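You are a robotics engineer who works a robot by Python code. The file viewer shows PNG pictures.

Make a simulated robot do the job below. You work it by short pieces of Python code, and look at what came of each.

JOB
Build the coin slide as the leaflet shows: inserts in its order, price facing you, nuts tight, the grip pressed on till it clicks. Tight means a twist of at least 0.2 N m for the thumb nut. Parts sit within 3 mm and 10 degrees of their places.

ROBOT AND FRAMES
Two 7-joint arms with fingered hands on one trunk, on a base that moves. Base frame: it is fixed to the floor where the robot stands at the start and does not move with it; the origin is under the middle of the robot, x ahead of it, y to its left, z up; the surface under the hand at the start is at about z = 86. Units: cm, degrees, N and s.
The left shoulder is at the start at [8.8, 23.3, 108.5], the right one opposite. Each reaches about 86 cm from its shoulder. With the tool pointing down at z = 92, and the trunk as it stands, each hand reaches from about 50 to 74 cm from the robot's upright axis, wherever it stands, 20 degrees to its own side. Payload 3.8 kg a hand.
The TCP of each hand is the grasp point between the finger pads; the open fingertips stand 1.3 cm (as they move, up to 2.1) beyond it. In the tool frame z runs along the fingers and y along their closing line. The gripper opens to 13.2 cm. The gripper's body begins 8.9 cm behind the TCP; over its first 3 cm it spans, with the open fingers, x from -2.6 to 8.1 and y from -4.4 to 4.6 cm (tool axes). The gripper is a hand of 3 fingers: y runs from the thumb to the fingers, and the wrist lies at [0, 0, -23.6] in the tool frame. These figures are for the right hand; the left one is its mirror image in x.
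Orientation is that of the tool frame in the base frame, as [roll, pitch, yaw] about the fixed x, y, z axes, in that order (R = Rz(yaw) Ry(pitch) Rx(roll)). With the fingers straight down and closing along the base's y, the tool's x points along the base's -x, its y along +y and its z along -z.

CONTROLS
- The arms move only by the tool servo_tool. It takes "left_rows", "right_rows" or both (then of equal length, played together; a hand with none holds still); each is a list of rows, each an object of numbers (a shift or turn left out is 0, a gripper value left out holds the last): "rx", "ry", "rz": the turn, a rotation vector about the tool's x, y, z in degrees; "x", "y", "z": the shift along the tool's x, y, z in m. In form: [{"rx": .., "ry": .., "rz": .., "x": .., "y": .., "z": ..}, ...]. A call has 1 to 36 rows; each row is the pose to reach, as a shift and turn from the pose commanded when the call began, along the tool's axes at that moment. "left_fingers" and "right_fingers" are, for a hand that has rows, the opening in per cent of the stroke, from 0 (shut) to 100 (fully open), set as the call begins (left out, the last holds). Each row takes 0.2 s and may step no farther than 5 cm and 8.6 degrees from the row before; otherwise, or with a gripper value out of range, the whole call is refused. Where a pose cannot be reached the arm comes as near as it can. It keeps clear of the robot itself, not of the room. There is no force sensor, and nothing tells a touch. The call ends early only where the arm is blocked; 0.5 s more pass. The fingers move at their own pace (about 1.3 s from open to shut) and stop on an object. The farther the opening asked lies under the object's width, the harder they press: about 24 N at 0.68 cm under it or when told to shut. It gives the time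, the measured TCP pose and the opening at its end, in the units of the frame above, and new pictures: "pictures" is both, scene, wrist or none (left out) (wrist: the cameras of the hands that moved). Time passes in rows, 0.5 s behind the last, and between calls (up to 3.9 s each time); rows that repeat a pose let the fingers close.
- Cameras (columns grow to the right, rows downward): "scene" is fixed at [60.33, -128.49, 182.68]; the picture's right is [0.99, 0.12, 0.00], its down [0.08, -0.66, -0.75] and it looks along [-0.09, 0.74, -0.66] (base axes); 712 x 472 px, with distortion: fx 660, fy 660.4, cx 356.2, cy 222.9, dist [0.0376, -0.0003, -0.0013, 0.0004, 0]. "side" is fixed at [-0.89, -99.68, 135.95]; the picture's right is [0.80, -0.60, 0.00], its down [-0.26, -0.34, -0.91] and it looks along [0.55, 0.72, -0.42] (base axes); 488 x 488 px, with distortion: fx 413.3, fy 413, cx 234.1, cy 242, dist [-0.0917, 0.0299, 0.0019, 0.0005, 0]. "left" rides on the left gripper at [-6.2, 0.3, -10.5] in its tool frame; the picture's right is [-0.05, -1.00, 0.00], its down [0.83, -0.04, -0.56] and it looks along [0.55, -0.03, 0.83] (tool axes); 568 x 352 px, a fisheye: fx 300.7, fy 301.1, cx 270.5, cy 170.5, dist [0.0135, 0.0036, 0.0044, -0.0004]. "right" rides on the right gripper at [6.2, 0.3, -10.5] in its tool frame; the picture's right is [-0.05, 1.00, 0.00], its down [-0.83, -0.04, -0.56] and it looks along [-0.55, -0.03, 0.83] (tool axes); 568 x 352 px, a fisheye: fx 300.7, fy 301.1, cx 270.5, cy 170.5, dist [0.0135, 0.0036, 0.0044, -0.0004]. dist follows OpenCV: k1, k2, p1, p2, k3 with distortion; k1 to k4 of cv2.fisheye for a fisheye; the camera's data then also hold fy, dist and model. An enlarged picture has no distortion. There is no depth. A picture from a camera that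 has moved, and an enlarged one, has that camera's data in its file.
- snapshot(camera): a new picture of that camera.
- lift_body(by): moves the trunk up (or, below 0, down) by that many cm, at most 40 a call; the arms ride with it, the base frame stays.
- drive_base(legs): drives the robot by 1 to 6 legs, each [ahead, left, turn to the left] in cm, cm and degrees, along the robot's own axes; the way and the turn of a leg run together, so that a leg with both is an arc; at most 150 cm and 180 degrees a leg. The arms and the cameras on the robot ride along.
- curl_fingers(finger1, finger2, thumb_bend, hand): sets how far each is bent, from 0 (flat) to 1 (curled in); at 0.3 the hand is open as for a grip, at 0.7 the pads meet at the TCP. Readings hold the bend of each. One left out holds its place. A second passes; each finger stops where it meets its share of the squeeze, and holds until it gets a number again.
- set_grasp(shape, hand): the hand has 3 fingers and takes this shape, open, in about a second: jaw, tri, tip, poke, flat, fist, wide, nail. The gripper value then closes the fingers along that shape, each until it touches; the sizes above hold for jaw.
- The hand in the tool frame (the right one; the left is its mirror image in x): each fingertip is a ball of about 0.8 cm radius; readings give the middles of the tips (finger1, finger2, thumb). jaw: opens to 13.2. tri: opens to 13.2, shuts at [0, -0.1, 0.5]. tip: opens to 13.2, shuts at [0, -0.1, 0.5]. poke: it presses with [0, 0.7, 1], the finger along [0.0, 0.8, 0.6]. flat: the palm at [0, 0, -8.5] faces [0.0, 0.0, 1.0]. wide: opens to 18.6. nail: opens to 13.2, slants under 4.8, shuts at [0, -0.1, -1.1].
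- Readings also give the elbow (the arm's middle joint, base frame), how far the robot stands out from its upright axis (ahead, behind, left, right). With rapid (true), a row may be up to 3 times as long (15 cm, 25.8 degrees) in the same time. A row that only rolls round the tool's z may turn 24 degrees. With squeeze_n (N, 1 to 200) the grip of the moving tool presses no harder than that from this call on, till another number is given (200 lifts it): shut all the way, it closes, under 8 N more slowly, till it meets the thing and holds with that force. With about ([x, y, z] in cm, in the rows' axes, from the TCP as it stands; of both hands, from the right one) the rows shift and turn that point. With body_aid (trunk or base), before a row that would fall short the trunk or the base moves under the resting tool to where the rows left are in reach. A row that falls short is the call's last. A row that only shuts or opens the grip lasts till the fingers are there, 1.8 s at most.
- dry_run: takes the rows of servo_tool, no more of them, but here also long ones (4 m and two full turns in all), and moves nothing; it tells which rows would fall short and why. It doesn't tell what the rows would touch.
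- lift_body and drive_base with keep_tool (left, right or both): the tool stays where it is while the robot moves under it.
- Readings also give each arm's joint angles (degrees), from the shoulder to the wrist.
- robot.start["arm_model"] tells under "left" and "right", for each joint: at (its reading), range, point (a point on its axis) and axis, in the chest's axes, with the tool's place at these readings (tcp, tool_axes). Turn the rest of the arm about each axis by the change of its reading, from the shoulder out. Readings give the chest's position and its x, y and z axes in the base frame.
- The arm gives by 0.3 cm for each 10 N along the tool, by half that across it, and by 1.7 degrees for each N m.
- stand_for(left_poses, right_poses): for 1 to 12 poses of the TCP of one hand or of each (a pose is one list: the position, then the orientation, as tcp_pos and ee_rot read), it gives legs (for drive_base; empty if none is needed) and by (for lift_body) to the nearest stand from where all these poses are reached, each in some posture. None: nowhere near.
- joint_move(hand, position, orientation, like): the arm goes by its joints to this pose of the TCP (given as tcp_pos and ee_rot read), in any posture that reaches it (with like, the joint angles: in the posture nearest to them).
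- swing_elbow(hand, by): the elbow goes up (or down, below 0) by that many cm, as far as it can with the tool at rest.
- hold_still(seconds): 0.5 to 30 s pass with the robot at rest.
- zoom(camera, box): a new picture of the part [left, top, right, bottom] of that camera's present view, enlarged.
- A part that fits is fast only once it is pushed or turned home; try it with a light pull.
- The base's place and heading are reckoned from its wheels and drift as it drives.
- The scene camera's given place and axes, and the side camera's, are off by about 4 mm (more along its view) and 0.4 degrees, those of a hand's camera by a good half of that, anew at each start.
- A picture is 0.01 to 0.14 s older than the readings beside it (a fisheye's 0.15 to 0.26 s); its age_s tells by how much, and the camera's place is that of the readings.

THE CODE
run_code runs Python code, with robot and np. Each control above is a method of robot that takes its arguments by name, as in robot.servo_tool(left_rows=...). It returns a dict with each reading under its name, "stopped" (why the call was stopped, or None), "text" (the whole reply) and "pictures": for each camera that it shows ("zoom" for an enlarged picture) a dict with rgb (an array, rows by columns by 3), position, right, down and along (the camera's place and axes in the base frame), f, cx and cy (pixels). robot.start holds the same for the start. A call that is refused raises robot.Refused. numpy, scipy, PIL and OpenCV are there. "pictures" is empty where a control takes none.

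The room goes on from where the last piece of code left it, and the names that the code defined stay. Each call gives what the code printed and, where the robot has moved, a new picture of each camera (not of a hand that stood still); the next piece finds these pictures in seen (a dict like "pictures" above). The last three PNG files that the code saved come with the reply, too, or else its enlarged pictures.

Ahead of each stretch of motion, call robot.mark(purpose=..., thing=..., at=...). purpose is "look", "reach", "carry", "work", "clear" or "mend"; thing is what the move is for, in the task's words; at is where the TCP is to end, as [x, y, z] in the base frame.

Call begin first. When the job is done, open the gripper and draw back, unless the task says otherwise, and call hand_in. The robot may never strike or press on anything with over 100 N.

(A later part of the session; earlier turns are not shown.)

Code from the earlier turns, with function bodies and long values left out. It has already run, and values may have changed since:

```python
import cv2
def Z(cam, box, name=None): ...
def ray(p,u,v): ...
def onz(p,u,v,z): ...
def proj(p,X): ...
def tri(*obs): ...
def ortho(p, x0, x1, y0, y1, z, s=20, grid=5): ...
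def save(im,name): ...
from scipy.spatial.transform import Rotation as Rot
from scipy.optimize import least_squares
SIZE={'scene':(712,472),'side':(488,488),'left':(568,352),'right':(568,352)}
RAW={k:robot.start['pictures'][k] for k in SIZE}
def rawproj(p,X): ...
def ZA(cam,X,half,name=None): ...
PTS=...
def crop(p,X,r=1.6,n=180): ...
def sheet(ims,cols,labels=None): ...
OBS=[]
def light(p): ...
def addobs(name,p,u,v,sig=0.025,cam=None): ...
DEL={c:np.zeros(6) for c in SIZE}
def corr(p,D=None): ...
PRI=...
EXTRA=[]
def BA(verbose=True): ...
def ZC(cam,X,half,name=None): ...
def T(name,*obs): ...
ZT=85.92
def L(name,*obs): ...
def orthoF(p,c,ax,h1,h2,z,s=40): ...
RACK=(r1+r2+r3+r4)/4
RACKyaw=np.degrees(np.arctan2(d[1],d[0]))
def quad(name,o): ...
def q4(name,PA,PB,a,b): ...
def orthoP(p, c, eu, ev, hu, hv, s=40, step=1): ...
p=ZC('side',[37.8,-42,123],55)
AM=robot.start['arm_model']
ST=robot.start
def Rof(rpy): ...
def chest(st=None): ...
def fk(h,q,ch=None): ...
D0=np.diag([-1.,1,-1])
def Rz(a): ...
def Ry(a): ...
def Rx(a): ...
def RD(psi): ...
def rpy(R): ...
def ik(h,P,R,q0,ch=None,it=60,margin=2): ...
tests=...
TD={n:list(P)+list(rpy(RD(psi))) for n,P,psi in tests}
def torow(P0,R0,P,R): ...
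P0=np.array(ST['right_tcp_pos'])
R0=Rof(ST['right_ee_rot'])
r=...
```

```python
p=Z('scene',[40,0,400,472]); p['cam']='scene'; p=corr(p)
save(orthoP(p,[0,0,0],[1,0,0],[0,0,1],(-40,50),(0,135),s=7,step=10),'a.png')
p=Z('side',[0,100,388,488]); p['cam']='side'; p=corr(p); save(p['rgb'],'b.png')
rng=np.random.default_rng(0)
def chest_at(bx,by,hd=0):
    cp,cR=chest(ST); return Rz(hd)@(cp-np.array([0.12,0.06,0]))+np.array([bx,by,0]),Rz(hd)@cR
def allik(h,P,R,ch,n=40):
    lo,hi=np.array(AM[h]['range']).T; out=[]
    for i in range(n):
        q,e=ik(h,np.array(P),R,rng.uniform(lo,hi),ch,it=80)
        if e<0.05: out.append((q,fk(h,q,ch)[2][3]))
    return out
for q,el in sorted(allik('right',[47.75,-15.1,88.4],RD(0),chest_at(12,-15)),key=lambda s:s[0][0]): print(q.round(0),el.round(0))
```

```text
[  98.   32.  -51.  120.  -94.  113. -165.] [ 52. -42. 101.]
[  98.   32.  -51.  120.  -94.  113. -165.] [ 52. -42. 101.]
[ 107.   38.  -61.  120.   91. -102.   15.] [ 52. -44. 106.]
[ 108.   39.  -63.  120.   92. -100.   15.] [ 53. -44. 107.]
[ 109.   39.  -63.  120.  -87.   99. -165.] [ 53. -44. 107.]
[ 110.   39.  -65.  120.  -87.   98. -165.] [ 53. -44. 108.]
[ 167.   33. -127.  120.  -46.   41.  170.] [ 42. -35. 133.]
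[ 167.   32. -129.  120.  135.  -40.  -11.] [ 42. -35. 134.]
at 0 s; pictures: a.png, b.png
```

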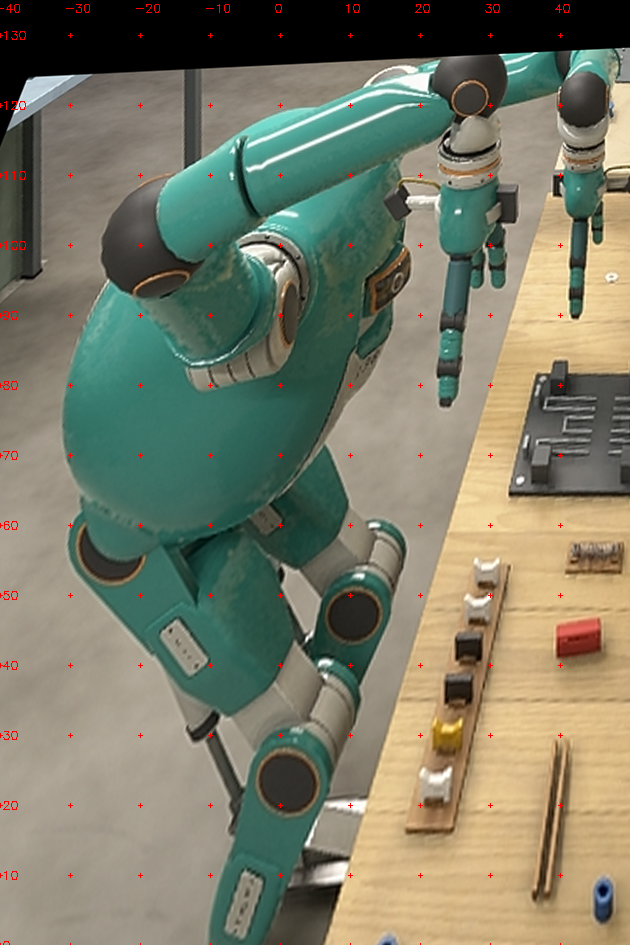

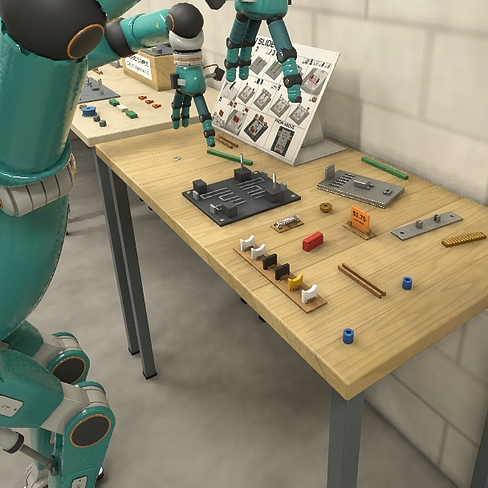

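```python
a=Z('scene',[580,0,670,60],'a.png'); a['cam']='scene'; WA=corr(a)
b=Z('side',[310,20,380,90],'b.png'); b['cam']='side'; WB=corr(b)
c=Z('side',[250,20,320,90],'c.png'); c['cam']='side'; WC=corr(c)
```

```text
at 0 s; pictures: a.png, b.png, c.png
```

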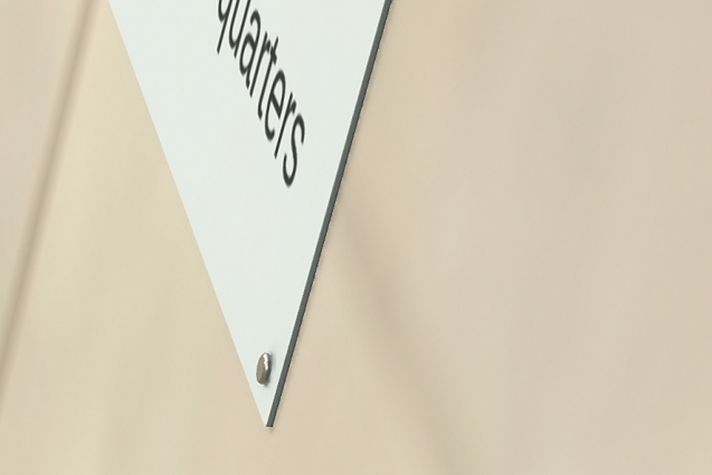

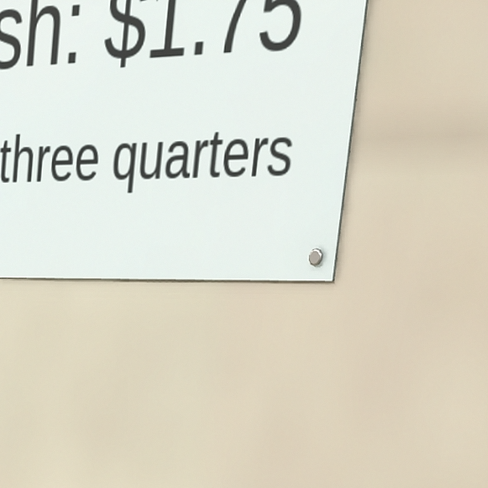

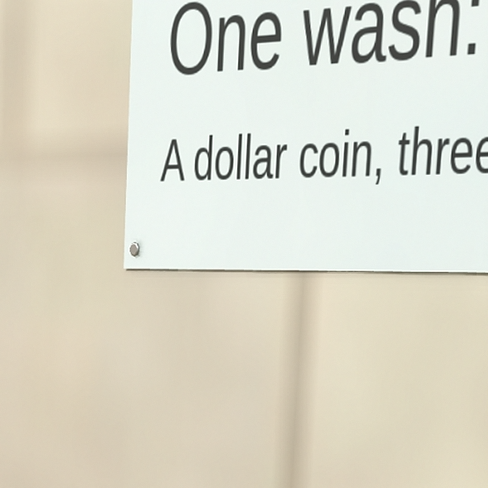

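```python
T('poster corner',(WA,268,427),(WB,332,281)); T('poster screw',(WA,261,369),(WB,315,257))
def best(h,P,R,ch,q0):
    q,e=ik(h,np.array(P,float),R,q0,ch,it=150); return q,e,fk(h,q,ch)[2][3]
for stand in [(10,-12,12),(10,-10,15),(11,-14,8)]:
    ch=chest_at(*stand); print(stand)
    for n,P,R in [('rack up',[71.9,-55.5,98],RD(164)),('rack',[71.9,-55.5,87.6],RD(164)),('place',[47.75,-15.1,88.4],RD(180)),('place up',[47.75,-15.1,98],RD(180)),('rail2',[84,-23.2,87.6],Ry(-6)@RD(90)),('rail2 b',[84,-23.2,87.6],Ry(-6)@RD(270)),('slide',[71.3,-28.5,89],RD(108)),('n2',[73.8,-63.4,88],RD(180))]:
        psi=np.degrees(np.arctan2(-R[1,0],-R[0,0]))%360
        q,e,el=best('right',P,R,ch,[125,40,-80,70,-80,85,195-psi-30]); print('  ',n,q.round(0),round(e,2),el.round(0))
    for n,P,R in [('rail1',[56.8,5.6,87.6],RD(-72)),('rail1b',[56.8,5.6,87.6],RD(108)),('place',[47.75,-11.9,88.4],RD(0))]:
        psi=np.degrees(np.arctan2(-R[1,0],-R[0,0]))
        q,e,el=best('left',P,R,ch,np.array(ST['left_joint angles'])+[0,0,0,0,0,0,psi]); print('  L',n,q.round(0),round(e,2),el.round(0))
```

```text
poster corner [ 88.144 -32.043 134.879] [0.017 0.017]
poster screw [ 87.937 -31.299 135.692] [0.01 0.01]
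(10, -12, 12)
   rack up [115.  95. -80.  67. -78.  99. -64.] 0.0 [ 43. -58. 116.]
   rack [103.  96. -84.  73. -75.  83. -62.] 0.0 [ 42. -59. 114.]
   place [121.  65. -81. 132. -80.  82.  15.] 0.0 [ 53. -44. 116.]
   place up [130.  67. -73. 127. -65.  90.  12.] 0.0 [ 51. -45. 120.]
   rail2 [115.  51. -83.  48. -84.  84.  35.] 0.01 [ 55. -38. 111.]
   rail2 b [ 115.   51.  -83.   48.  -84.   84. -145.] 0.01 [ 55. -38. 111.]
   slide [114.  75. -82.  89. -79.  86.  33.] 0.0 [ 50. -50. 114.]
   n2 [102.  90. -84.  49. -73.  86. -96.] 0.0 [ 45. -57. 113.]
  L rail1 [109.  51. -68. 101. -88.  94. -99.] 0.0 [ 41.  31. 109.]
  L rail1b [109.  51. -68. 101. -88.  94.  81.] 0.0 [ 41.  31. 109.]
  L place [118.  28. -71. 106. -86.  93.   1.] 0.0 [ 46.  18. 110.]
(10, -10, 15)
   rack up [113. 101. -80.  66. -78.  99. -67.] 0.01 [ 42. -56. 117.]
   rack [101. 101. -86.  72. -73.  82. -66.] 0.0 [ 42. -57. 115.]
   place [119.  73. -81. 137. -80.  81.  15.] 0.0 [ 53. -44. 116.]
   place up [129.  75. -73. 132. -64.  90.  11.] 0.0 [ 51. -45. 120.]
   rail2 [113.  60. -83.  56. -83.  83.  36.] 0.0 [ 56. -38. 112.]
   rail2 b [ 113.   60.  -83.   56.  -83.   83. -144.] 0.0 [ 56. -38. 112.]
   slide [112.  82. -82.  93. -79.  86.  32.] 0.0 [ 50. -49. 114.]
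   n2 [ 100.   94.  -87.   46.  -70.   85. -101.] 0.0 [ 45. -55. 113.]
  L rail1 [111.  44. -69.  97. -88.  94. -99.] 0.0 [ 41.  31. 109.]
  L rail1b [111.  44. -69.  97. -88.  94.  81.] 0.0 [ 41.  31. 109.]
  L place [120.  22. -72. 100. -86.  93.  -1.] 0.0 [ 44.  18. 110.]
(11, -14, 8)
   rack up [116.  89. -79.  69. -78.  99. -59.] 0.0 [ 43. -60. 116.]
   rack [105.  90. -83.  75. -77.  84. -57.] 0.0 [ 43. -61. 114.]
   place [122.  55. -81. 128. -80.  82.  16.] 0.0 [ 53. -44. 116.]
   place up [131.  58. -73. 123. -66.  90.  13.] 0.0 [ 52. -45. 121.]
   rail2 [117.  41. -83.  41. -84.  84.  34.] 0.0 [ 55. -37. 111.]
   rail2 b [ 117.   41.  -83.   41.  -84.   84. -146.] 0.0 [ 55. -37. 111.]
   slide [115.  66. -82.  87. -80.  87.  35.] 0.0 [ 51. -51. 114.]
   n2 [104.  86. -83.  54. -76.  87. -91.] 0.0 [ 44. -60. 113.]
  L rail1 [106.  61. -66. 109. -87.  93. -98.] 0.0 [ 41.  31. 109.]
  L rail1b [106.  61. -66. 109. -87.  93.  82.] 0.0 [ 41.  31. 109.]
  L place [116.  36. -70. 114. -85.  93.   6.] 0.0 [ 48.  18. 110.]
at 0 s; pictures: none, as the robot has not moved
```

```python
def show(r,hands=('left','right')):
    global ST
    ST=r
    print('t',r['time'],'stopped',r['stopped'],'base',r.get('robot x, y, heading'),'chest',r.get('chest position'))
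    for h in hands: print(' ',h,r[h+'_tcp_pos'],r[h+'_ee_rot'],'gap',r[h+'_finger_gap'],r[h+'_shape'],'tips',r[h+'_fingertips'],'q',r[h+'_joint angles'],'el',r[h+'_elbow'])
robot.mark(purpose='reach',thing='rack',at=[71.9,-55.5,87.6])
r=robot.drive_base(legs=[[8.9,-12.8,10]]); show(r)
r=robot.set_grasp(shape='tip',hand='right'); show(r,['right']); print(r['text'])
```

```text
t 2.1 stopped None base [9.73, -11.83, 9.9] chest [14.15, -11.05, 107.43]
  left [53.85, -7.13, 98.7] [-180.0, 0.0, -170.1] gap 13.17 jaw tips [[-1.17, 7.46, 0.47], [1.21, 7.35, 0.52], [-0.05, -7.48, 0.4]] q [124.8, 37.4, -64.5, 95.9, -76.8, 101.7, -1.5] el [45.31, 20.83, 115.66]
  right [54.25, -45.49, 118.32] [180.0, 0.0, -170.2] gap 13.17 jaw tips [[1.16, 7.44, 0.52], [-1.16, 7.4, 0.44], [-0.02, -7.55, 0.43]] q [36.1, 138.5, 10.4, 84.9, -42.8, 108.8, 104.4] el [28.53, -54.83, 130.26]
t 3.0 stopped None base [9.75, -11.85, 9.9] chest [14.14, -11.05, 107.43]
  right [54.24, -45.48, 118.35] [180.0, 0.0, -170.2] gap 13.17 tip tips [[1.16, 7.44, 0.52], [-1.16, 7.4, 0.44], [-0.02, -7.55, 0.43]] q [36.1, 138.5, 10.4, 84.9, -42.7, 108.8, 104.4] el [28.53, -54.83, 130.26]
time: 3.0
left_tcp_pos: [53.84, -7.11, 98.72]
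left_ee_rot: [-180.0, 0.0, -170.1]
left_finger_gap: 13.17
left_shape: jaw
left_bend: [0.3, 0.3, 0.3]
left_fingertips: [[-1.17, 7.46, 0.47], [1.21, 7.35, 0.52], [-0.05, -7.48, 0.4]]
left_joint angles: [124.8, 37.4, -64.5, 95.9, -76.8, 101.7, -1.5]
left_elbow: [45.31, 20.83, 115.66]
right_tcp_pos: [54.24, -45.48, 118.35]
right_ee_rot: [180.0, 0.0, -170.2]
right_finger_gap: 13.17
right_shape: tip
right_bend: [0.3, 0.3, 0.3]
right_fingertips: [[1.16, 7.44, 0.52], [-1.16, 7.4, 0.44], [-0.02, -7.55, 0.43]]
right_joint angles: [36.1, 138.5, 10.4, 84.9, -42.7, 108.8, 104.4]
right_elbow: [28.53, -54.83, 130.26]
trunk travel left (down, up): [-37.5, 10.7]
robot x, y, heading: [9.75, -11.85, 9.9]
stands out: [52.6, 28.0, 32.1, 53.1]
chest position: [14.14, -11.05, 107.43]
chest axes: [[0.8795, 0.1539, -0.4503], [-0.1724, 0.985, 0.0], [0.4436, 0.0776, 0.8929]]
at 3 s; pictures: scene, right, left, side
```

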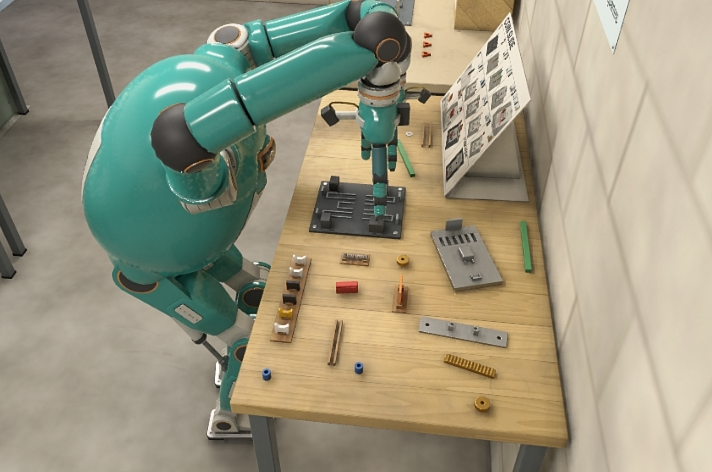

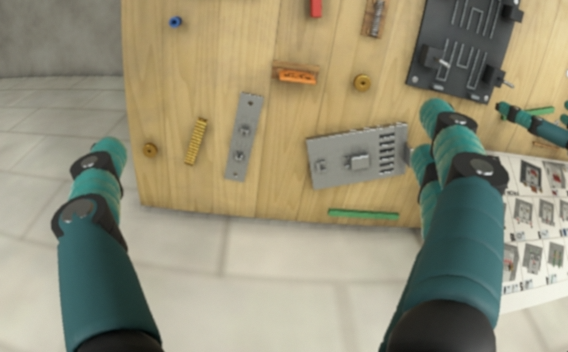

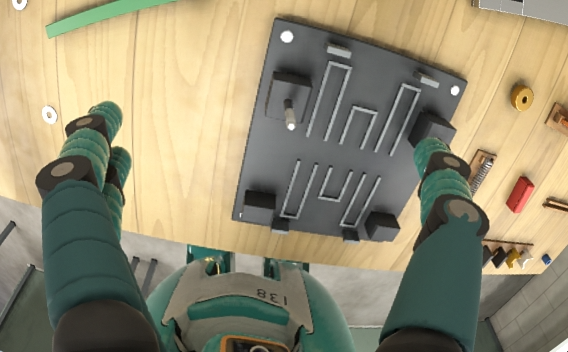

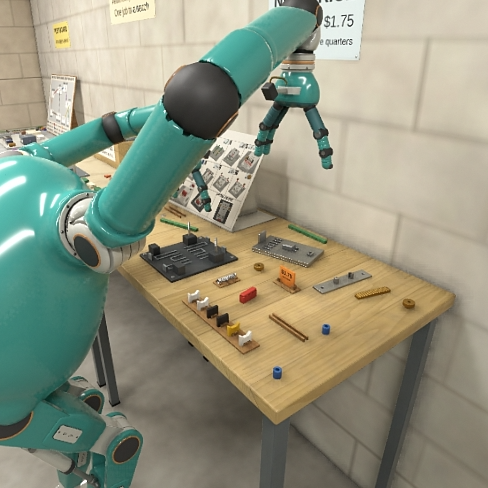

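```python
from scipy import ndimage as ndi
ODO={0:np.zeros(3),1:np.zeros(3)}; ODOC={0:np.zeros(3),1:np.array([45.,-25,0])}; STAND=1
SHOT={}
def o2w(P,R=None,st=None,O=None):
    st=STAND if st is None else st; o=(O or ODO)[st]; Q=Rz(o[2]); c=ODOC[st]
    P2=Q@(np.asarray(P,float)-c)+c+[o[0],o[1],0]
    return P2 if R is None else (P2,Q@R)
def w2o(P,R=None):
    o=ODO[STAND]; Q=Rz(o[2]).T; c=ODOC[STAND]
    P2=Q@(np.asarray(P,float)-c-[o[0],o[1],0])+c
    return P2 if R is None else (P2,Q@R)
def corr(p,D=None,O=None,S=None):
    D=DEL if D is None else D; S=SHOT if S is None else S
    q=dict(p)
    if 'raw' in q: q.update(q['raw'])
    q['raw']={k:np.array(q[k]) for k in('position','right','down','along')}
    d=D[p['cam']]
    if p.get('shot') in S: d=d+S[p['shot']]
    R=np.stack([q['right'],q['down'],q['along']],1)
    U,_,Vt=np.linalg.svd(R); R=U@Vt
    P=q['position']+R@d[:3]; R2=R@Rot.from_rotvec(np.radians(d[3:])).as_matrix()
    if p['cam'] in('left','right'): P,R2=o2w(P,R2,p.get('stand',0),O)
    q['position']=P; q['right'],q['down'],q['along']=R2.T
    return q
def tag(p,cam):
    p['cam']=cam
    if cam in('left','right'): p['stand']=STAND; p['shot']=(cam,)+tuple(np.round(p['position'],2))
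    return p
def snap(cam):
    RAW[cam]=tag(robot.snapshot(camera=cam)['pictures'][cam],cam); return RAW[cam]
def ZC(cam,X,half,name=None,fresh=True):
    if cam in('left','right') and fresh: snap(cam)
    u,v=rawproj(corr(tag(RAW[cam],cam)),X); W,H=SIZE[cam]
    hw=half; hh=half*(H/W if cam=='scene' else 1)
    l=min(max(u-hw,0),W-2*hw); t=min(max(v-hh,0),H-2*hh)
    p=Z(cam,[int(round(l)),int(round(t)),int(round(l+2*hw)),int(round(t+2*hh))],name)
    return corr(tag(p,cam))
def patch(p,X,h,s):
    g=np.arange(-h,h+1e-9,1/s); Aa,Bb=np.meshgrid(-g,-g,indexing='ij')
    P=np.array(X,float)+np.stack([Aa,Bb,0*Aa],-1); uv=proj(p,P).astype(np.float32)
    return cv2.remap(np.ascontiguousarray(p['rgb']),uv[...,0],uv[...,1],cv2.INTER_CUBIC)
def circ(p,X,rs,search=0.5,s=50):
    h=round(max(rs)+search+0.2,1); im=patch(p,X,h,s); f=cv2.GaussianBlur(im.astype(np.float32),(0,0),1.2)
    gx=cv2.Sobel(f,cv2.CV_32F,1,0); gy=cv2.Sobel(f,cv2.CV_32F,0,1); n=im.shape[0]; c0=(n-1)/2
    th=np.linspace(0,2*np.pi,48,endpoint=False); off=np.arange(-search*s,search*s+.1,1.0); sc=np.zeros((len(off),len(off)),np.float32)
    OX,OY=np.meshgrid(off,off)
    for t in th:
        G=np.sqrt(np.linalg.norm(gx*np.cos(t)+gy*np.sin(t),axis=2)).astype(np.float32)
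        for r in rs: sc+=cv2.remap(G,(c0+OX+r*s*np.cos(t)).astype(np.float32),(c0+OY+r*s*np.sin(t)).astype(np.float32),cv2.INTER_LINEAR)
    sc=cv2.GaussianBlur(sc,(0,0),1.0); i,j=np.unravel_index(sc.argmax(),sc.shape); di=dj=0
    if 0<i<len(off)-1 and 0<j<len(off)-1:
        di=0.5*(sc[i-1,j]-sc[i+1,j])/(sc[i-1,j]-2*sc[i,j]+sc[i+1,j]); dj=0.5*(sc[i,j-1]-sc[i,j+1])/(sc[i,j-1]-2*sc[i,j]+sc[i,j+1])
    oy,ox=off[i]+di,off[j]+dj; Y=np.array(X,float)+[-oy/s,-ox/s,0]
    vis=cv2.resize(im,(200,200),interpolation=cv2.INTER_CUBIC); k=200/n
    for r in rs:
        for t in th[::2]: cv2.circle(vis,(int(round((c0+ox+r*s*np.cos(t)+.5)*k-.5)),int(round((c0+oy+r*s*np.sin(t)+.5)*k-.5))),1,(255,0,0),-1)
    return Y,vis
RAD={'s':[0.45],'w':[1.0,0.36],'n':[1.28],'sp':[0.7,0.36],'bh':[0.39]}
def radof(k): return RAD['sp'] if k[:2]=='sp' else RAD['bh'] if k[:2]=='bh' else RAD[k[0]]
PEND=[]
def marks(cam,names,search=0.6,fresh=True):
    out=[]; 
    if fresh: snap(cam)
    for k in names:
        X=PTS[k]; dist=np.linalg.norm(X-corr(RAW[cam])['position']); half=int(np.clip(300*2.4/dist,30,70))
        p=ZC(cam,X,half,fresh=False); Y,vis=circ(p,X,radof(k),search); u,v=proj(p,Y)
        PEND.append((k,p,u,v)); print(len(PEND)-1,cam,k,(Y-X)[:2]); cv2.putText(vis,'%d %s'%(len(PEND)-1,k),(2,12),0,0.45,(0,0,255),1); out.append(vis)
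    return out
def accept(skip=()):
    for i,(k,p,u,v) in enumerate(PEND):
        if i not in skip: addobs(k,p,u,v,0.02)
    PEND.clear()
v=marks('left',['sFL','sFR','w1','n1'])+marks('right',['sFR','sFL','n1','n2','sp1','bh1','bh2'])
save(sheet(v,6),'a.png')
```

```text
0 left sFL [0.421 0.01 ]
1 left sFR [0.488 0.058]
2 left w1 [ 0.421 -0.195]
3 left n1 [0.562 0.115]
4 right sFR [ 0.463 -0.12 ]
5 right sFL [ 0.392 -0.106]
6 right n1 [ 0.541 -0.115]
7 right n2 [0.6  0.02]
8 right sp1 [ 0.6  -0.08]
9 right bh1 [ 0.537 -0.066]
10 right bh2 [ 0.506 -0.004]
at 3 s; pictures: a.png
```

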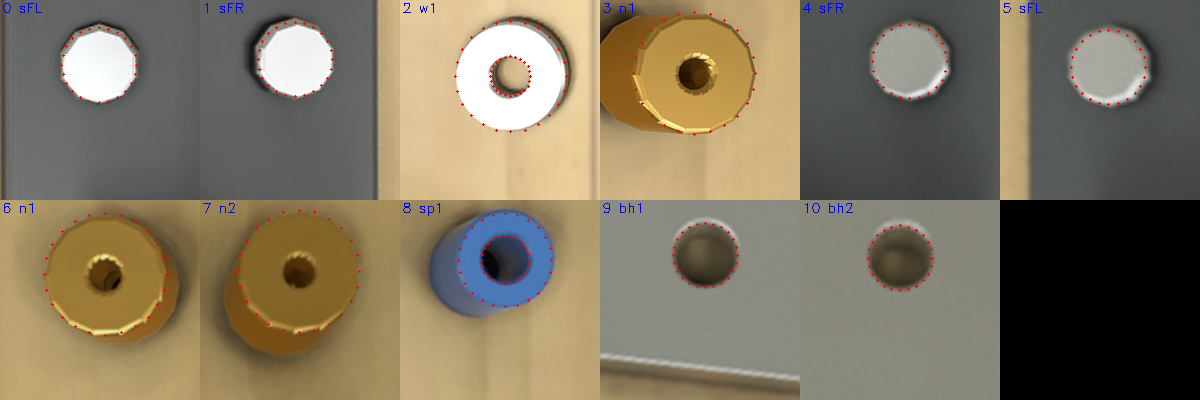

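```python
accept(skip=(7,8))
for i,o in enumerate(OBS):
    p=o[1]
    if p['cam'] in('left','right') and 'shot' not in p: p['stand']=0; p['shot']=(p['cam'],)+tuple(np.round(p['position'],2))
SHOTSIG=np.array([.03,.03,.03,.05,.05,.05])
def BA(verbose=True):
    names=sorted({o[0] for o in OBS}); cams=list(SIZE); sts=[k for k in ODO if k>0]
    shots=sorted({o[1]['shot'] for o in OBS if 'shot' in o[1]})
    for n in names:
        if n not in PTS: PTS[n]=tri(*[(corr(o[1]),o[2],o[3]) for o in OBS if o[0]==n])[0]
    x0=np.concatenate([DEL[c] for c in cams]+[ODO[k] for k in sts]+[np.array(PTS[n],float) for n in names]+[SHOT.get(s,np.zeros(6)) for s in shots])
    n1=24+3*len(sts); n2=n1+3*len(names); N=len(OBS)
    ci=np.array([cams.index(o[1]['cam']) for o in OBS]); pi=np.array([names.index(o[0]) for o in OBS])
    si=np.array([shots.index(o[1]['shot'])+1 if 'shot' in o[1] else 0 for o in OBS]); oi=np.array([o[1].get('stand',0) if 'shot' in o[1] else 0 for o in OBS])
    Rr=np.array([np.stack([o[1]['right'],o[1]['down'],o[1]['along']],1) for o in OBS]); U,_,Vt=np.linalg.svd(Rr); Rr=U@Vt
    Pr=np.array([o[1]['position'] for o in OBS]); dc=np.array([[(o[2]-o[1]['cx'])/o[1]['f'],(o[3]-o[1]['cy'])/o[1]['f'],1] for o in OBS]); dc/=np.linalg.norm(dc,axis=1)[:,None]
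    sg=np.array([o[4] for o in OBS]); OC=np.array([ODOC[k] for k in oi]); pri=np.array([PRI[c] for c in cams])
    def f(x):
        D=x[:24].reshape(4,6); Od=np.vstack([np.zeros(3),x[24:n1].reshape(-1,3)]); P=x[n1:n2].reshape(-1,3); S=np.vstack([np.zeros(6),x[n2:].reshape(-1,6)])
        d=D[ci]+S[si]; o=Pr+np.einsum('nij,nj->ni',Rr,d[:,:3]); v=np.einsum('nij,nj->ni',Rr,Rot.from_rotvec(np.radians(d[:,3:])).apply(dc))
        od=Od[oi]; Q=Rot.from_rotvec(np.radians(od[:,2:3])*np.array([[0,0,1.]])); o=Q.apply(o-OC)+OC+od*[1,1,0]; v=Q.apply(v)
        e=P[pi]-o; e=e-v*np.sum(e*v,1)[:,None]
        r=[(e/sg[:,None]).ravel(),(D/pri).ravel(),(Od[1:]/[2,2,1]).ravel(),(S[1:]/SHOTSIG).ravel()]
        for g in EXTRA: r.append(np.atleast_1d(g(dict(zip(cams,D)),dict(zip(names,P)))))
        return np.concatenate(r)
    S=least_squares(f,x0,loss='soft_l1',f_scale=2.0); x=S.x
    for i,c in enumerate(cams): DEL[c]=x[6*i:6*i+6]
    for i,k in enumerate(sts): ODO[k]=x[24+3*i:27+3*i]
    for i,n in enumerate(names): PTS[n]=x[n1+3*i:n1+3*i+3]
    for i,s in enumerate(shots): SHOT[s]=x[n2+6*i:n2+6*i+6]
    C=np.sqrt(np.diag(np.linalg.pinv(S.jac.T@S.jac))); r=np.linalg.norm(f(x)[:3*N].reshape(-1,3),axis=1)*sg
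    for i,c in enumerate(cams): print(c,DEL[c],'+-',C[6*i:6*i+6].round(2))
    print('odo',STAND,ODO[STAND],'rms',np.sqrt(np.mean(r**2)).round(3),'max',r.max().round(3),OBS[r.argmax()][0],OBS[r.argmax()][1]['cam'])
    if shots: print('last shots',[(s[0],SHOT[s].round(2).tolist()) for s in list(dict.fromkeys([o[1]['shot'] for o in OBS if 'shot' in o[1]]))[-3:]])
    if verbose:
        for i,n in enumerate(names): print(n,PTS[n],end='; ')
# fix the world frame on the base plate so that the measured part positions stay valid
ANCH={k:np.array(PTS[k]) for k in('sNL','sFR','sNR','sFL','n2','w1')}
PTS0={k:np.array(v) for k,v in PTS.items()}
BA()
```

```text
scene [-0.07   0.209  0.543  0.059  0.188  0.118] +- [0.26 0.22 0.5  0.07 0.1  0.1 ]
side [ 0.091  0.284 -0.292  0.146 -0.106 -0.172] +- [0.21 0.2  0.37 0.07 0.11 0.07]
left [-0.098  0.132 -0.005 -0.113  0.036  0.001] +- [0.18 0.18 0.18 0.17 0.11 0.11]
right [-0.024  0.15   0.095  0.008  0.023  0.16 ] +- [0.15 0.16 0.18 0.11 0.1  0.11]
odo 1 [-0.485  0.122 -0.247] rms 0.014 max 0.035 n1 scene
last shots [('left', [-0.01, -0.02, 0.03, 0.01, -0.01, -0.01]), ('left', [0.01, 0.02, -0.03, -0.01, 0.01, 0.01]), ('right', [0.01, 0.01, -0.01, -0.02, 0.01, -0.01])]
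bh1 [ 64.236 -47.045  86.387]; bh2 [ 77.337 -48.61   86.384]; n1 [ 58.614 -31.057  87.293]; n2 [ 73.798 -63.418  87.295]; sFL [56.532 -7.447 86.815]; sFR [ 56.511 -22.658  86.818]; sNL [38.923 -7.446 86.82 ]; sNR [ 38.923 -22.649  86.822]; sp1 [ 52.623 -58.556  87.479]; sp2 [ 36.881 -61.768  87.479]; w1 [45.97  13.953 85.994]; w2 [57.239 16.917 85.994];
at 3 s; pictures: none, as the robot has not moved
```

```python
def MAP(X):
    ks=[k for k in PTS0 if k in PTS and k in MAPK]; A=np.array([PTS0[k] for k in ks]); B=np.array([PTS[k] for k in ks])
    a,b=A.mean(0),B.mean(0); U,S_,Vt=np.linalg.svd((B-b).T@(A-a)); D=np.diag([1,1,np.linalg.det(U@Vt)]); R=U@D@Vt; s=np.trace(np.diag(S_)@D)/np.sum((A-a)**2)
    return s*(np.asarray(X,float)-a)@R.T+b
MAPK=list(PTS0)
print(MAP(RACK),MAP([47.75,-15.09,86.72]),MAP([71,-55,ZT]))
Pt,Rt=w2o(MAP([RACK[0],RACK[1],97]),RD(180+RACKyaw))
q0=np.array(ST['right_joint angles']); 
for seed in ([115,95,-80,67,-78,99,-64],[105,90,-65,67,-78,99,-64],[120,60,-80,67,-78,99,-64]):
    q1,e=ik('right',Pt,Rt,seed,chest()); print(q1.round(0),e,fk('right',q1)[2][3])
q1,e=ik('right',Pt,Rt,[115,95,-80,67,-78,99,-64],chest())
for t in np.linspace(0,1,9):
    P,R,Jp,_=fk('right',q0+(q1-q0)*t); print(round(t,2),P.round(1),R[:,2].round(2),Jp[3].round(0))
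```

```text
[ 71.937 -55.519  86.552] [ 47.724 -15.025  86.661] [ 71.008 -54.975  85.851]
[115.  91. -80.  63. -79.  98. -65.] 0.0014779089412525885 [ 43.072 -57.355 115.91 ]
[106.  90. -67.  63. -83. 101. -64.] 0.0019744248332297805 [ 43.36  -57.544 114.416]
[115.  91. -81.  63. -78.  98. -65.] 0.00038927358197895465 [ 43.068 -57.348 115.942]
0.0 [ 54.2 -45.4 118.4] [-0. -0. -1.] [ 28. -55. 130.]
0.12 [ 55.6 -50.9 116.8] [ 0.05  0.08 -1.  ] [ 28. -58. 128.]
0.25 [ 57.1 -55.3 113.9] [ 0.08  0.14 -0.99] [ 28. -60. 125.]
0.38 [ 59.  -58.2 110.1] [ 0.09  0.19 -0.98] [ 29. -62. 121.]
0.5 [ 61.3 -59.5 106. ] [ 0.08  0.22 -0.97] [ 31. -63. 119.]
0.62 [ 63.9 -59.5 102.2] [ 0.05  0.22 -0.97] [ 34. -62. 117.]
0.75 [ 66.7 -58.5  99.1] [ 0.02  0.18 -0.98] [ 37. -61. 115.]
0.88 [ 69.6 -57.   97.3] [-0.    0.11 -0.99] [ 40. -60. 115.]
1.0 [ 72.6 -55.5  96.9] [ 0. -0. -1.] [ 43. -57. 116.]
at 3 s; pictures: none, as the robot has not moved
```

```python
r=robot.joint_move(hand='right',position=[float(v) for v in Pt],orientation=[float(v) for v in rpy(Rt)],like=[float(v) for v in q1]); show(r,['right'])
print(Pt,rpy(Rt))
CMD={'right':(Pt.copy(),Rt.copy()),'left':(np.array(r['left_tcp_pos']),Rof(r['left_ee_rot']))}
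v=marks('right',['n2','bh1','bh2','sp1']); save(sheet(v,4),'a.png')
```

```text
t 6.9 stopped None base [9.75, -11.85, 9.9] chest [14.13, -11.07, 107.35]
  right [72.68, -55.57, 97.04] [180.0, 0.4, -15.8] gap 13.17 tip tips [[1.16, 7.44, 0.52], [-1.16, 7.4, 0.44], [-0.02, -7.55, 0.43]] q [115.6, 90.7, -81.4, 63.2, -78.2, 98.2, -65.2] el [43.33, -57.54, 116.16]
[ 72.559 -55.522  96.943] [180.      0.    -15.798]
0 right n2 [0.253 0.181]
1 right bh1 [-0.139 -0.008]
2 right bh2 [-0.112  0.276]
3 right sp1 [ 0.025 -0.245]
at 7 s; pictures: scene, right, side, a.png
```

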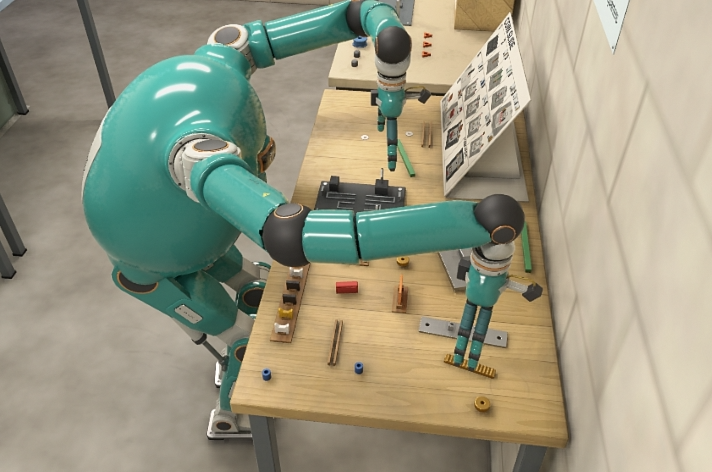

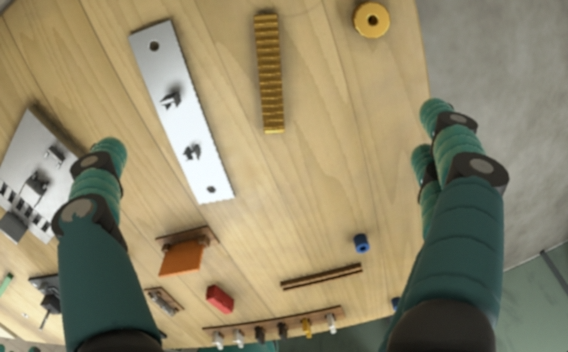

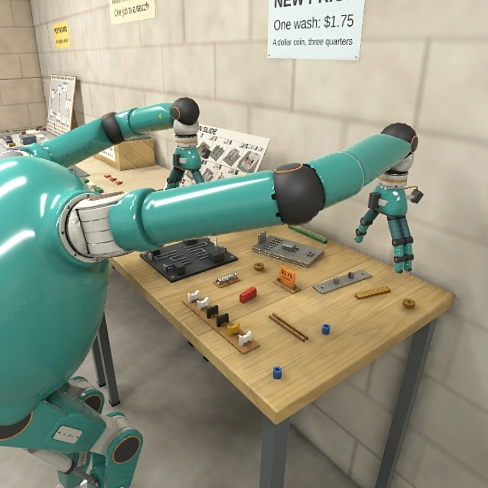

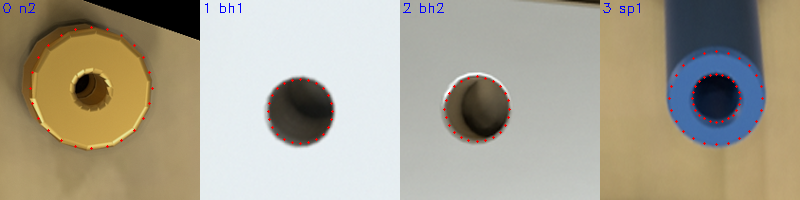

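```python
PEND.clear()
r=robot.snapshot(camera='right'); print(r['text']); print({k:v for k,v in r['pictures']['right'].items() if k!='rgb'})
v=marks('right',['n2','bh1','bh2','sp1']); save(sheet(v,4),'a.png')
```

```text
taken
{'position': array([ 78.52, -57.34, 107.42]), 'right': array([-0.321, -0.947,  0.001]), 'down': array([-0.785,  0.266,  0.559]), 'along': array([-0.53 ,  0.179, -0.829]), 'f': 300.7, 'cx': 270.5, 'cy': 170.5, 'fy': 301.1, 'dist': array([ 0.013,  0.004,  0.004, -0.   ]), 'model': 'fisheye', 'age_s': 0.197}
0 right n2 [0.253 0.181]
1 right bh1 [-0.139 -0.008]
2 right bh2 [-0.112  0.276]
3 right sp1 [ 0.025 -0.245]
at 7 s; pictures: a.png
```

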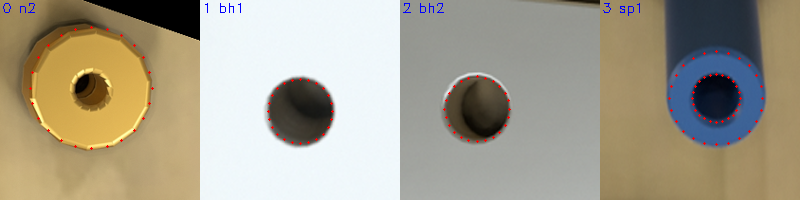

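```python
PEND.clear()
r=robot.hold_still(seconds=0.5); show(r,['right'])
v=marks('right',['n2','bh1','bh2','sp1']); save(sheet(v,4),'a.png'); print({k:v for k,v in RAW['right'].items() if k!='rgb'})
```

```text
t 7.4 stopped None base [9.75, -11.85, 9.9] chest [14.13, -11.07, 107.35]
  right [72.67, -55.57, 97.04] [180.0, 0.3, -15.9] gap 13.17 tip tips [[1.16, 7.44, 0.52], [-1.16, 7.4, 0.44], [-0.02, -7.55, 0.43]] q [115.6, 90.8, -81.3, 63.3, -78.2, 98.1, -65.0] el [43.33, -57.54, 116.16]
0 right n2 [-0.021  0.153]
1 right bh1 [-0.089  0.186]
2 right bh2 [-0.074  0.18 ]
3 right sp1 [-0.119  0.181]
{'position': array([ 78.5 , -57.35, 107.42]), 'right': array([-0.323, -0.947,  0.001]), 'down': array([-0.785,  0.268,  0.559]), 'along': array([-0.529,  0.18 , -0.83 ]), 'f': 300.7, 'cx': 270.5, 'cy': 170.5, 'fy': 301.1, 'dist': array([ 0.013,  0.004,  0.004, -0.   ]), 'model': 'fisheye', 'age_s': 0.206, 'cam': 'right', 'stand': 1, 'shot': ('right', np.float64(78.5), np.float64(-57.35), np.float64(107.42))}
at 7 s; pictures: scene, side, a.png
```

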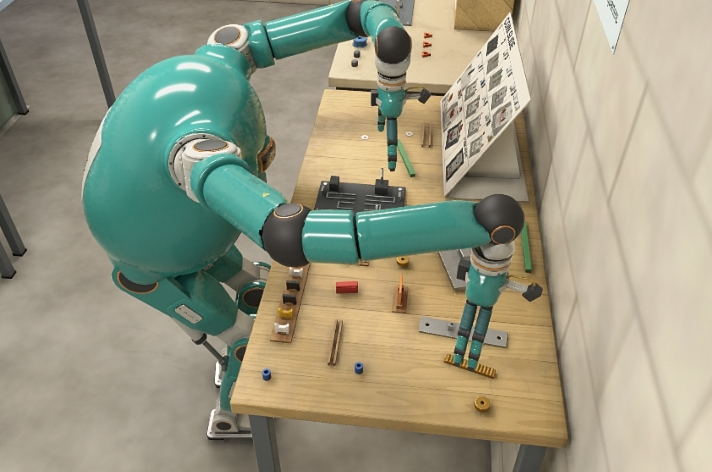

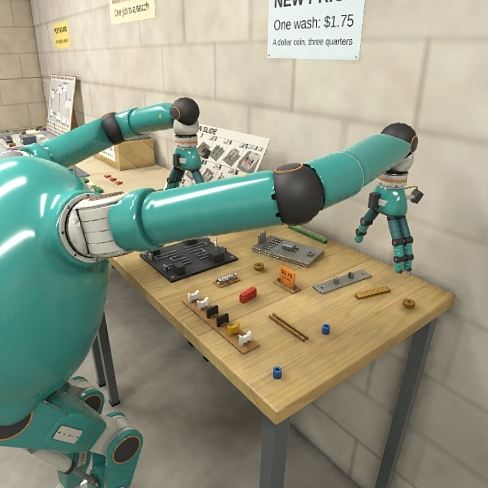

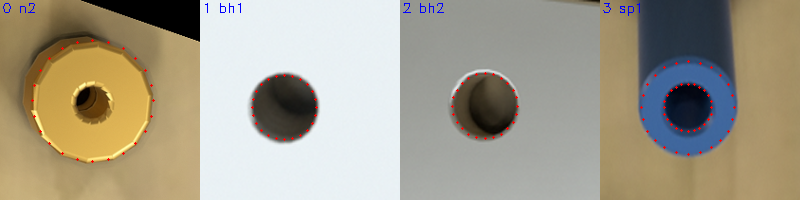

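```python
accept(); BA(False)
from scipy.spatial.transform import Slerp
def cmdw(h): return o2w(*CMD[h])
def tcpw(h): return o2w(np.array(ST[h+'_tcp_pos']),Rof(ST[h+'_ee_rot']))
def path(P0,R0,wps,vmax=0.9,acc=0.3,blend=3.0,vend=None):
    # wps: (P,R[,speed]); returns poses 0.2 s apart, corners rounded, eased at both ends
    K=[(np.array(P0,float),R0,vmax)]+[(np.array(w[0],float),w[1],w[2] if len(w)>2 else vmax) for w in wps]
    Ps=[];Rs=[];Vs=[]
    for a,b in zip(K[:-1],K[1:]):
        rv=Rot.from_matrix(b[1]@a[1].T).as_rotvec(); L=max(np.linalg.norm(b[0]-a[0]),np.degrees(np.linalg.norm(rv))*5/8.6); n=max(2,int(L/0.05))
        t=np.arange(n)/n; Ps.append(a[0]+t[:,None]*(b[0]-a[0])); Rs.append((Rot.from_rotvec(t[:,None]*rv)*Rot.from_matrix(a[1])).as_matrix()); Vs.append(np.full(n,b[2]))
    Ps=np.vstack(Ps+[K[-1][0][None]]); Rs=np.concatenate(Rs+[K[-1][1][None]]); Vs=np.concatenate(Vs+[[K[-1][2]]]); n=len(Ps)
    if blend and len(K)>2:
        X=np.hstack([Ps,Rs.reshape(n,9)]); C=np.vstack([np.zeros(12),np.cumsum(X,0)]); i=np.arange(n); w=np.minimum(int(blend/0.05),np.minimum(i,n-1-i))
        X=(C[i+w+1]-C[i-w])/(2*w+1)[:,None]; Ps=X[:,:3]; U,_,Vt=np.linalg.svd(X[:,3:].reshape(n,3,3)); Rs=U@Vt
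    Q=Rot.from_matrix(Rs); ds=np.maximum(np.linalg.norm(np.diff(Ps,axis=0),axis=1)/5,np.degrees((Q[1:]*Q[:-1].inv()).magnitude())/8.6)+1e-9
    v=Vs.astype(float).copy(); v[0]=0; v[-1]=0
    for i in range(1,n): v[i]=min(v[i],np.sqrt(v[i-1]**2+2*acc*ds[i-1]))
    for i in range(n-2,-1,-1): v[i]=min(v[i],np.sqrt(v[i+1]**2+2*acc*0.7*ds[i]))
    t=np.concatenate([[0],np.cumsum(2*ds/(v[1:]+v[:-1]+1e-9))]); N=max(1,int(np.ceil(t[-1]))); ts=np.arange(1,N+1)*t[-1]/N; ts[-1]=t[-1]
    sl=Slerp(t,Q); return [(np.array([np.interp(x,t,Ps[:,k]) for k in range(3)]),sl(min(x,t[-1])).as_matrix()) for x in ts]
def rows_of(h,poses): return [torow(*CMD[h],*w2o(P,R)) for P,R in poses]
def play(poses,gap=None,squeeze=None,quiet=False,**kw):
    # poses: {hand: [(P,R),...]} in the world frame; gap: {hand: cm}
    n=max(len(v) for v in poses.values()); poses={h:v+[v[-1]]*(n-len(v)) for h,v in poses.items()}; first=True
    for k in range(0,n,36):
        a=dict(kw)
        for h,v in poses.items():
            a[h+'_rows']=rows_of(h,v[k:k+36])
            if first and gap and gap.get(h) is not None: a[h+'_fingers']=float(np.clip(gap[h]/13.2*100,0,100))
        if first and squeeze: a['squeeze_n']=squeeze
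        r=robot.servo_tool(**a); first=False
        for h,v in poses.items(): CMD[h]=w2o(*v[k:k+36][-1])
        if r['stopped']: print('STOPPED',r['text']); break
    global ST; ST=r
    if not quiet: rep(list(poses))
    return r
def rep(hs):
    for h in hs:
        P,R=tcpw(h); Pc,Rc=cmdw(h)
        print('t',ST['time'],h,'tcp',P.round(2),'err',(P-Pc).round(2),np.degrees(Rot.from_matrix(R@Rc.T).as_rotvec()).round(1),'gap',ST[h+'_finger_gap'],'tips',ST[h+'_fingertips'],'q',np.round(ST[h+'_joint angles']).astype(int).tolist())
def go(h,wps,gap=None,squeeze=None,vmax=0.9,blend=3.0,hold=0,check=True,acc=0.3,**kw):
    ps=path(*cmdw(h),wps,vmax=vmax,blend=blend,acc=acc); ps+= [ps[-1]]*hold
    if check:
        d=robot.dry_run(**{h+'_rows':rows_of(h,ps[:36])})
        if 'would fall short' in d['text']: print('DRY',d['text']); raise RuntimeError('would fall short')
    return play({h:ps},{h:gap},squeeze,**kw)
def grip(h,gap,squeeze=None,n=1): return play({h:[cmdw(h)]*n},{h:gap},squeeze)
def mark(p,t,at): robot.mark(purpose=p,thing=t,at=[round(float(v),1) for v in at])
RK=MAP(RACK); ZTw=MAP([71,-55,ZT])[2]; print(RK,ZTw)
ps=path(*cmdw('right'),[([RK[0],RK[1],89.8],RD(180+RACKyaw))],vmax=0.35)
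print(len(ps),robot.dry_run(right_rows=rows_of('right',ps))['text'])
```

```text
scene [-0.044  0.119  0.781  0.045  0.165  0.128] +- [0.21 0.19 0.29 0.07 0.1  0.1 ]
side [ 0.025  0.222 -0.133  0.128 -0.105 -0.175] +- [0.16 0.18 0.19 0.06 0.11 0.07]
left [-0.106  0.162  0.023 -0.12   0.042 -0.006] +- [0.11 0.13 0.16 0.17 0.11 0.11]
right [0.055 0.132 0.117 0.022 0.015 0.15 ] +- [0.06 0.11 0.15 0.08 0.09 0.1 ]
odo 1 [-0.499  0.129 -0.251] rms 0.015 max 0.036 n1 scene
last shots [('left', [0.01, 0.02, -0.03, -0.01, 0.01, 0.0]), ('right', [0.01, 0.01, -0.01, -0.03, 0.01, -0.0]), ('right', [0.0, -0.0, 0.0, 0.01, -0.0, 0.0])]
[ 71.866 -55.422  86.593] 85.89306640901964
6 every row is in reach
right fingertips at the last pose, as now bent (base frame): [[71.6, -62.9, 89.3], [69.3, -62.2, 89.3], [74.5, -48.2, 89.4]]
at 7 s; pictures: scene, side
```

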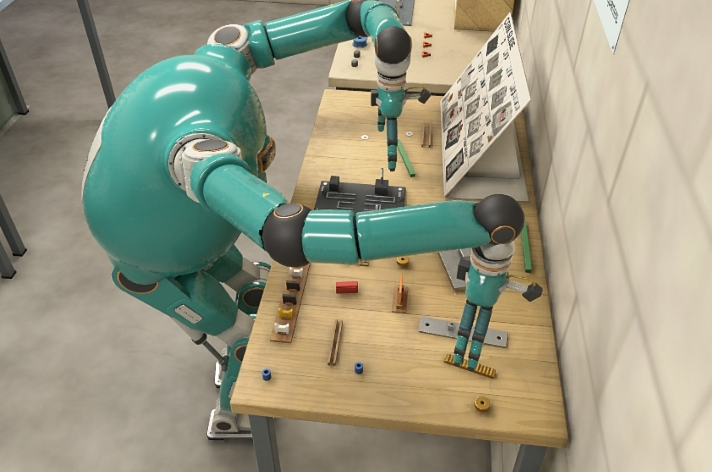

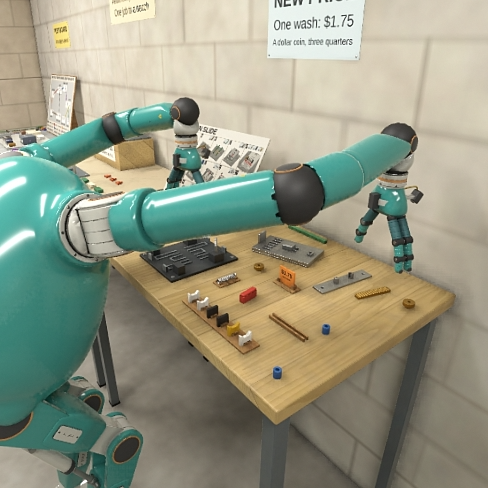

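```python
go('right',[([RK[0],RK[1],89.8],RD(180+RACKyaw))],gap=3.2,vmax=0.35,check=False)
a=ZC('scene',[71.9,-55.4,90],60); b=ZC('side',[71.9,-55.4,90],42)
save(np.hstack([a['rgb'],b['rgb'][:475]]),'a.png'); print(ST['right_bend'])
```

```text
t 9.1 right tcp [ 71.65 -55.44  89.84] err [-0.22 -0.02  0.04] [ 0.1  0.3 -0.1] gap 4.49 tips [[1.2, 2.74, 0.69], [-1.14, 2.75, 0.62], [-0.01, -3.59, 0.53]] q [106, 92, -82, 69, -76, 88, -63]
[0.59, 0.59, 0.54]
at 9 s; pictures: scene, right, side, a.png
```

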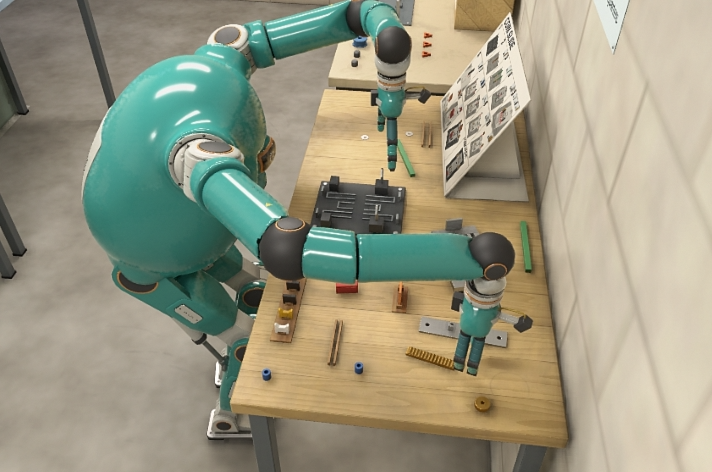

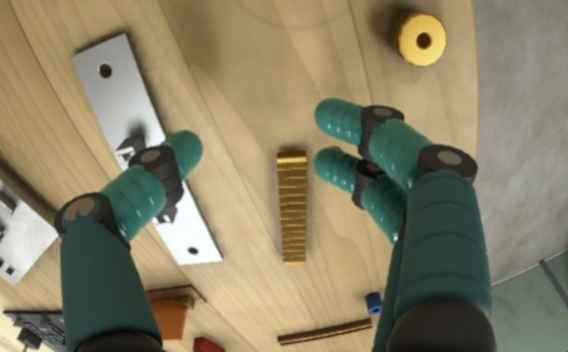

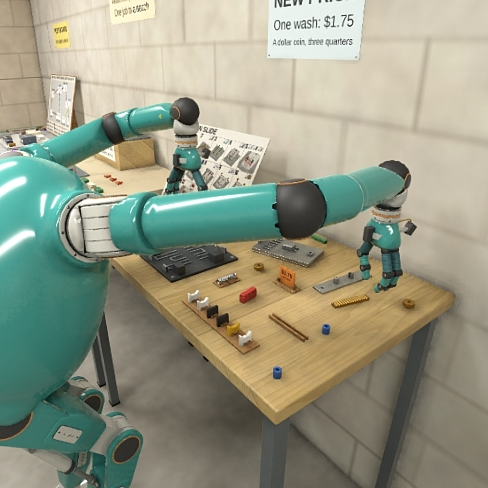

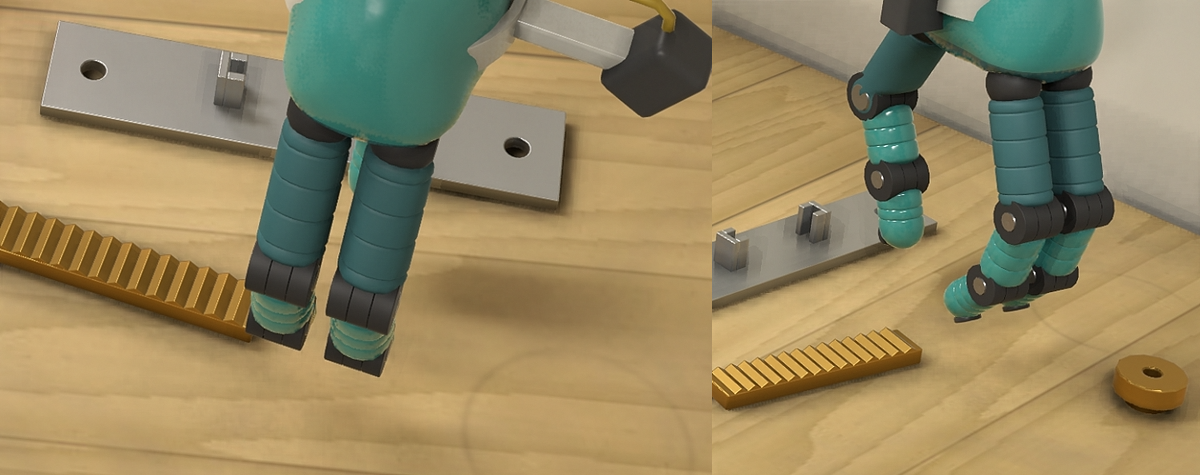

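```python
RA=ZC('scene',[65,-53.5,86.5],36); RB=ZC('side',[65,-53.5,86.5],22); RC=ZC('right',[65,-53.5,86.5],70)
save(np.hstack([RA['rgb'],RB['rgb'][:475]]),'a.png')
save(np.hstack([orthoF(p,[65,-53.5],Rz(RACKyaw)@[1,0,0],7,3,86.6,s=50) for p in (RA,RB,RC)]),'b.png')
```

```text
at 9 s; pictures: a.png, b.png
```

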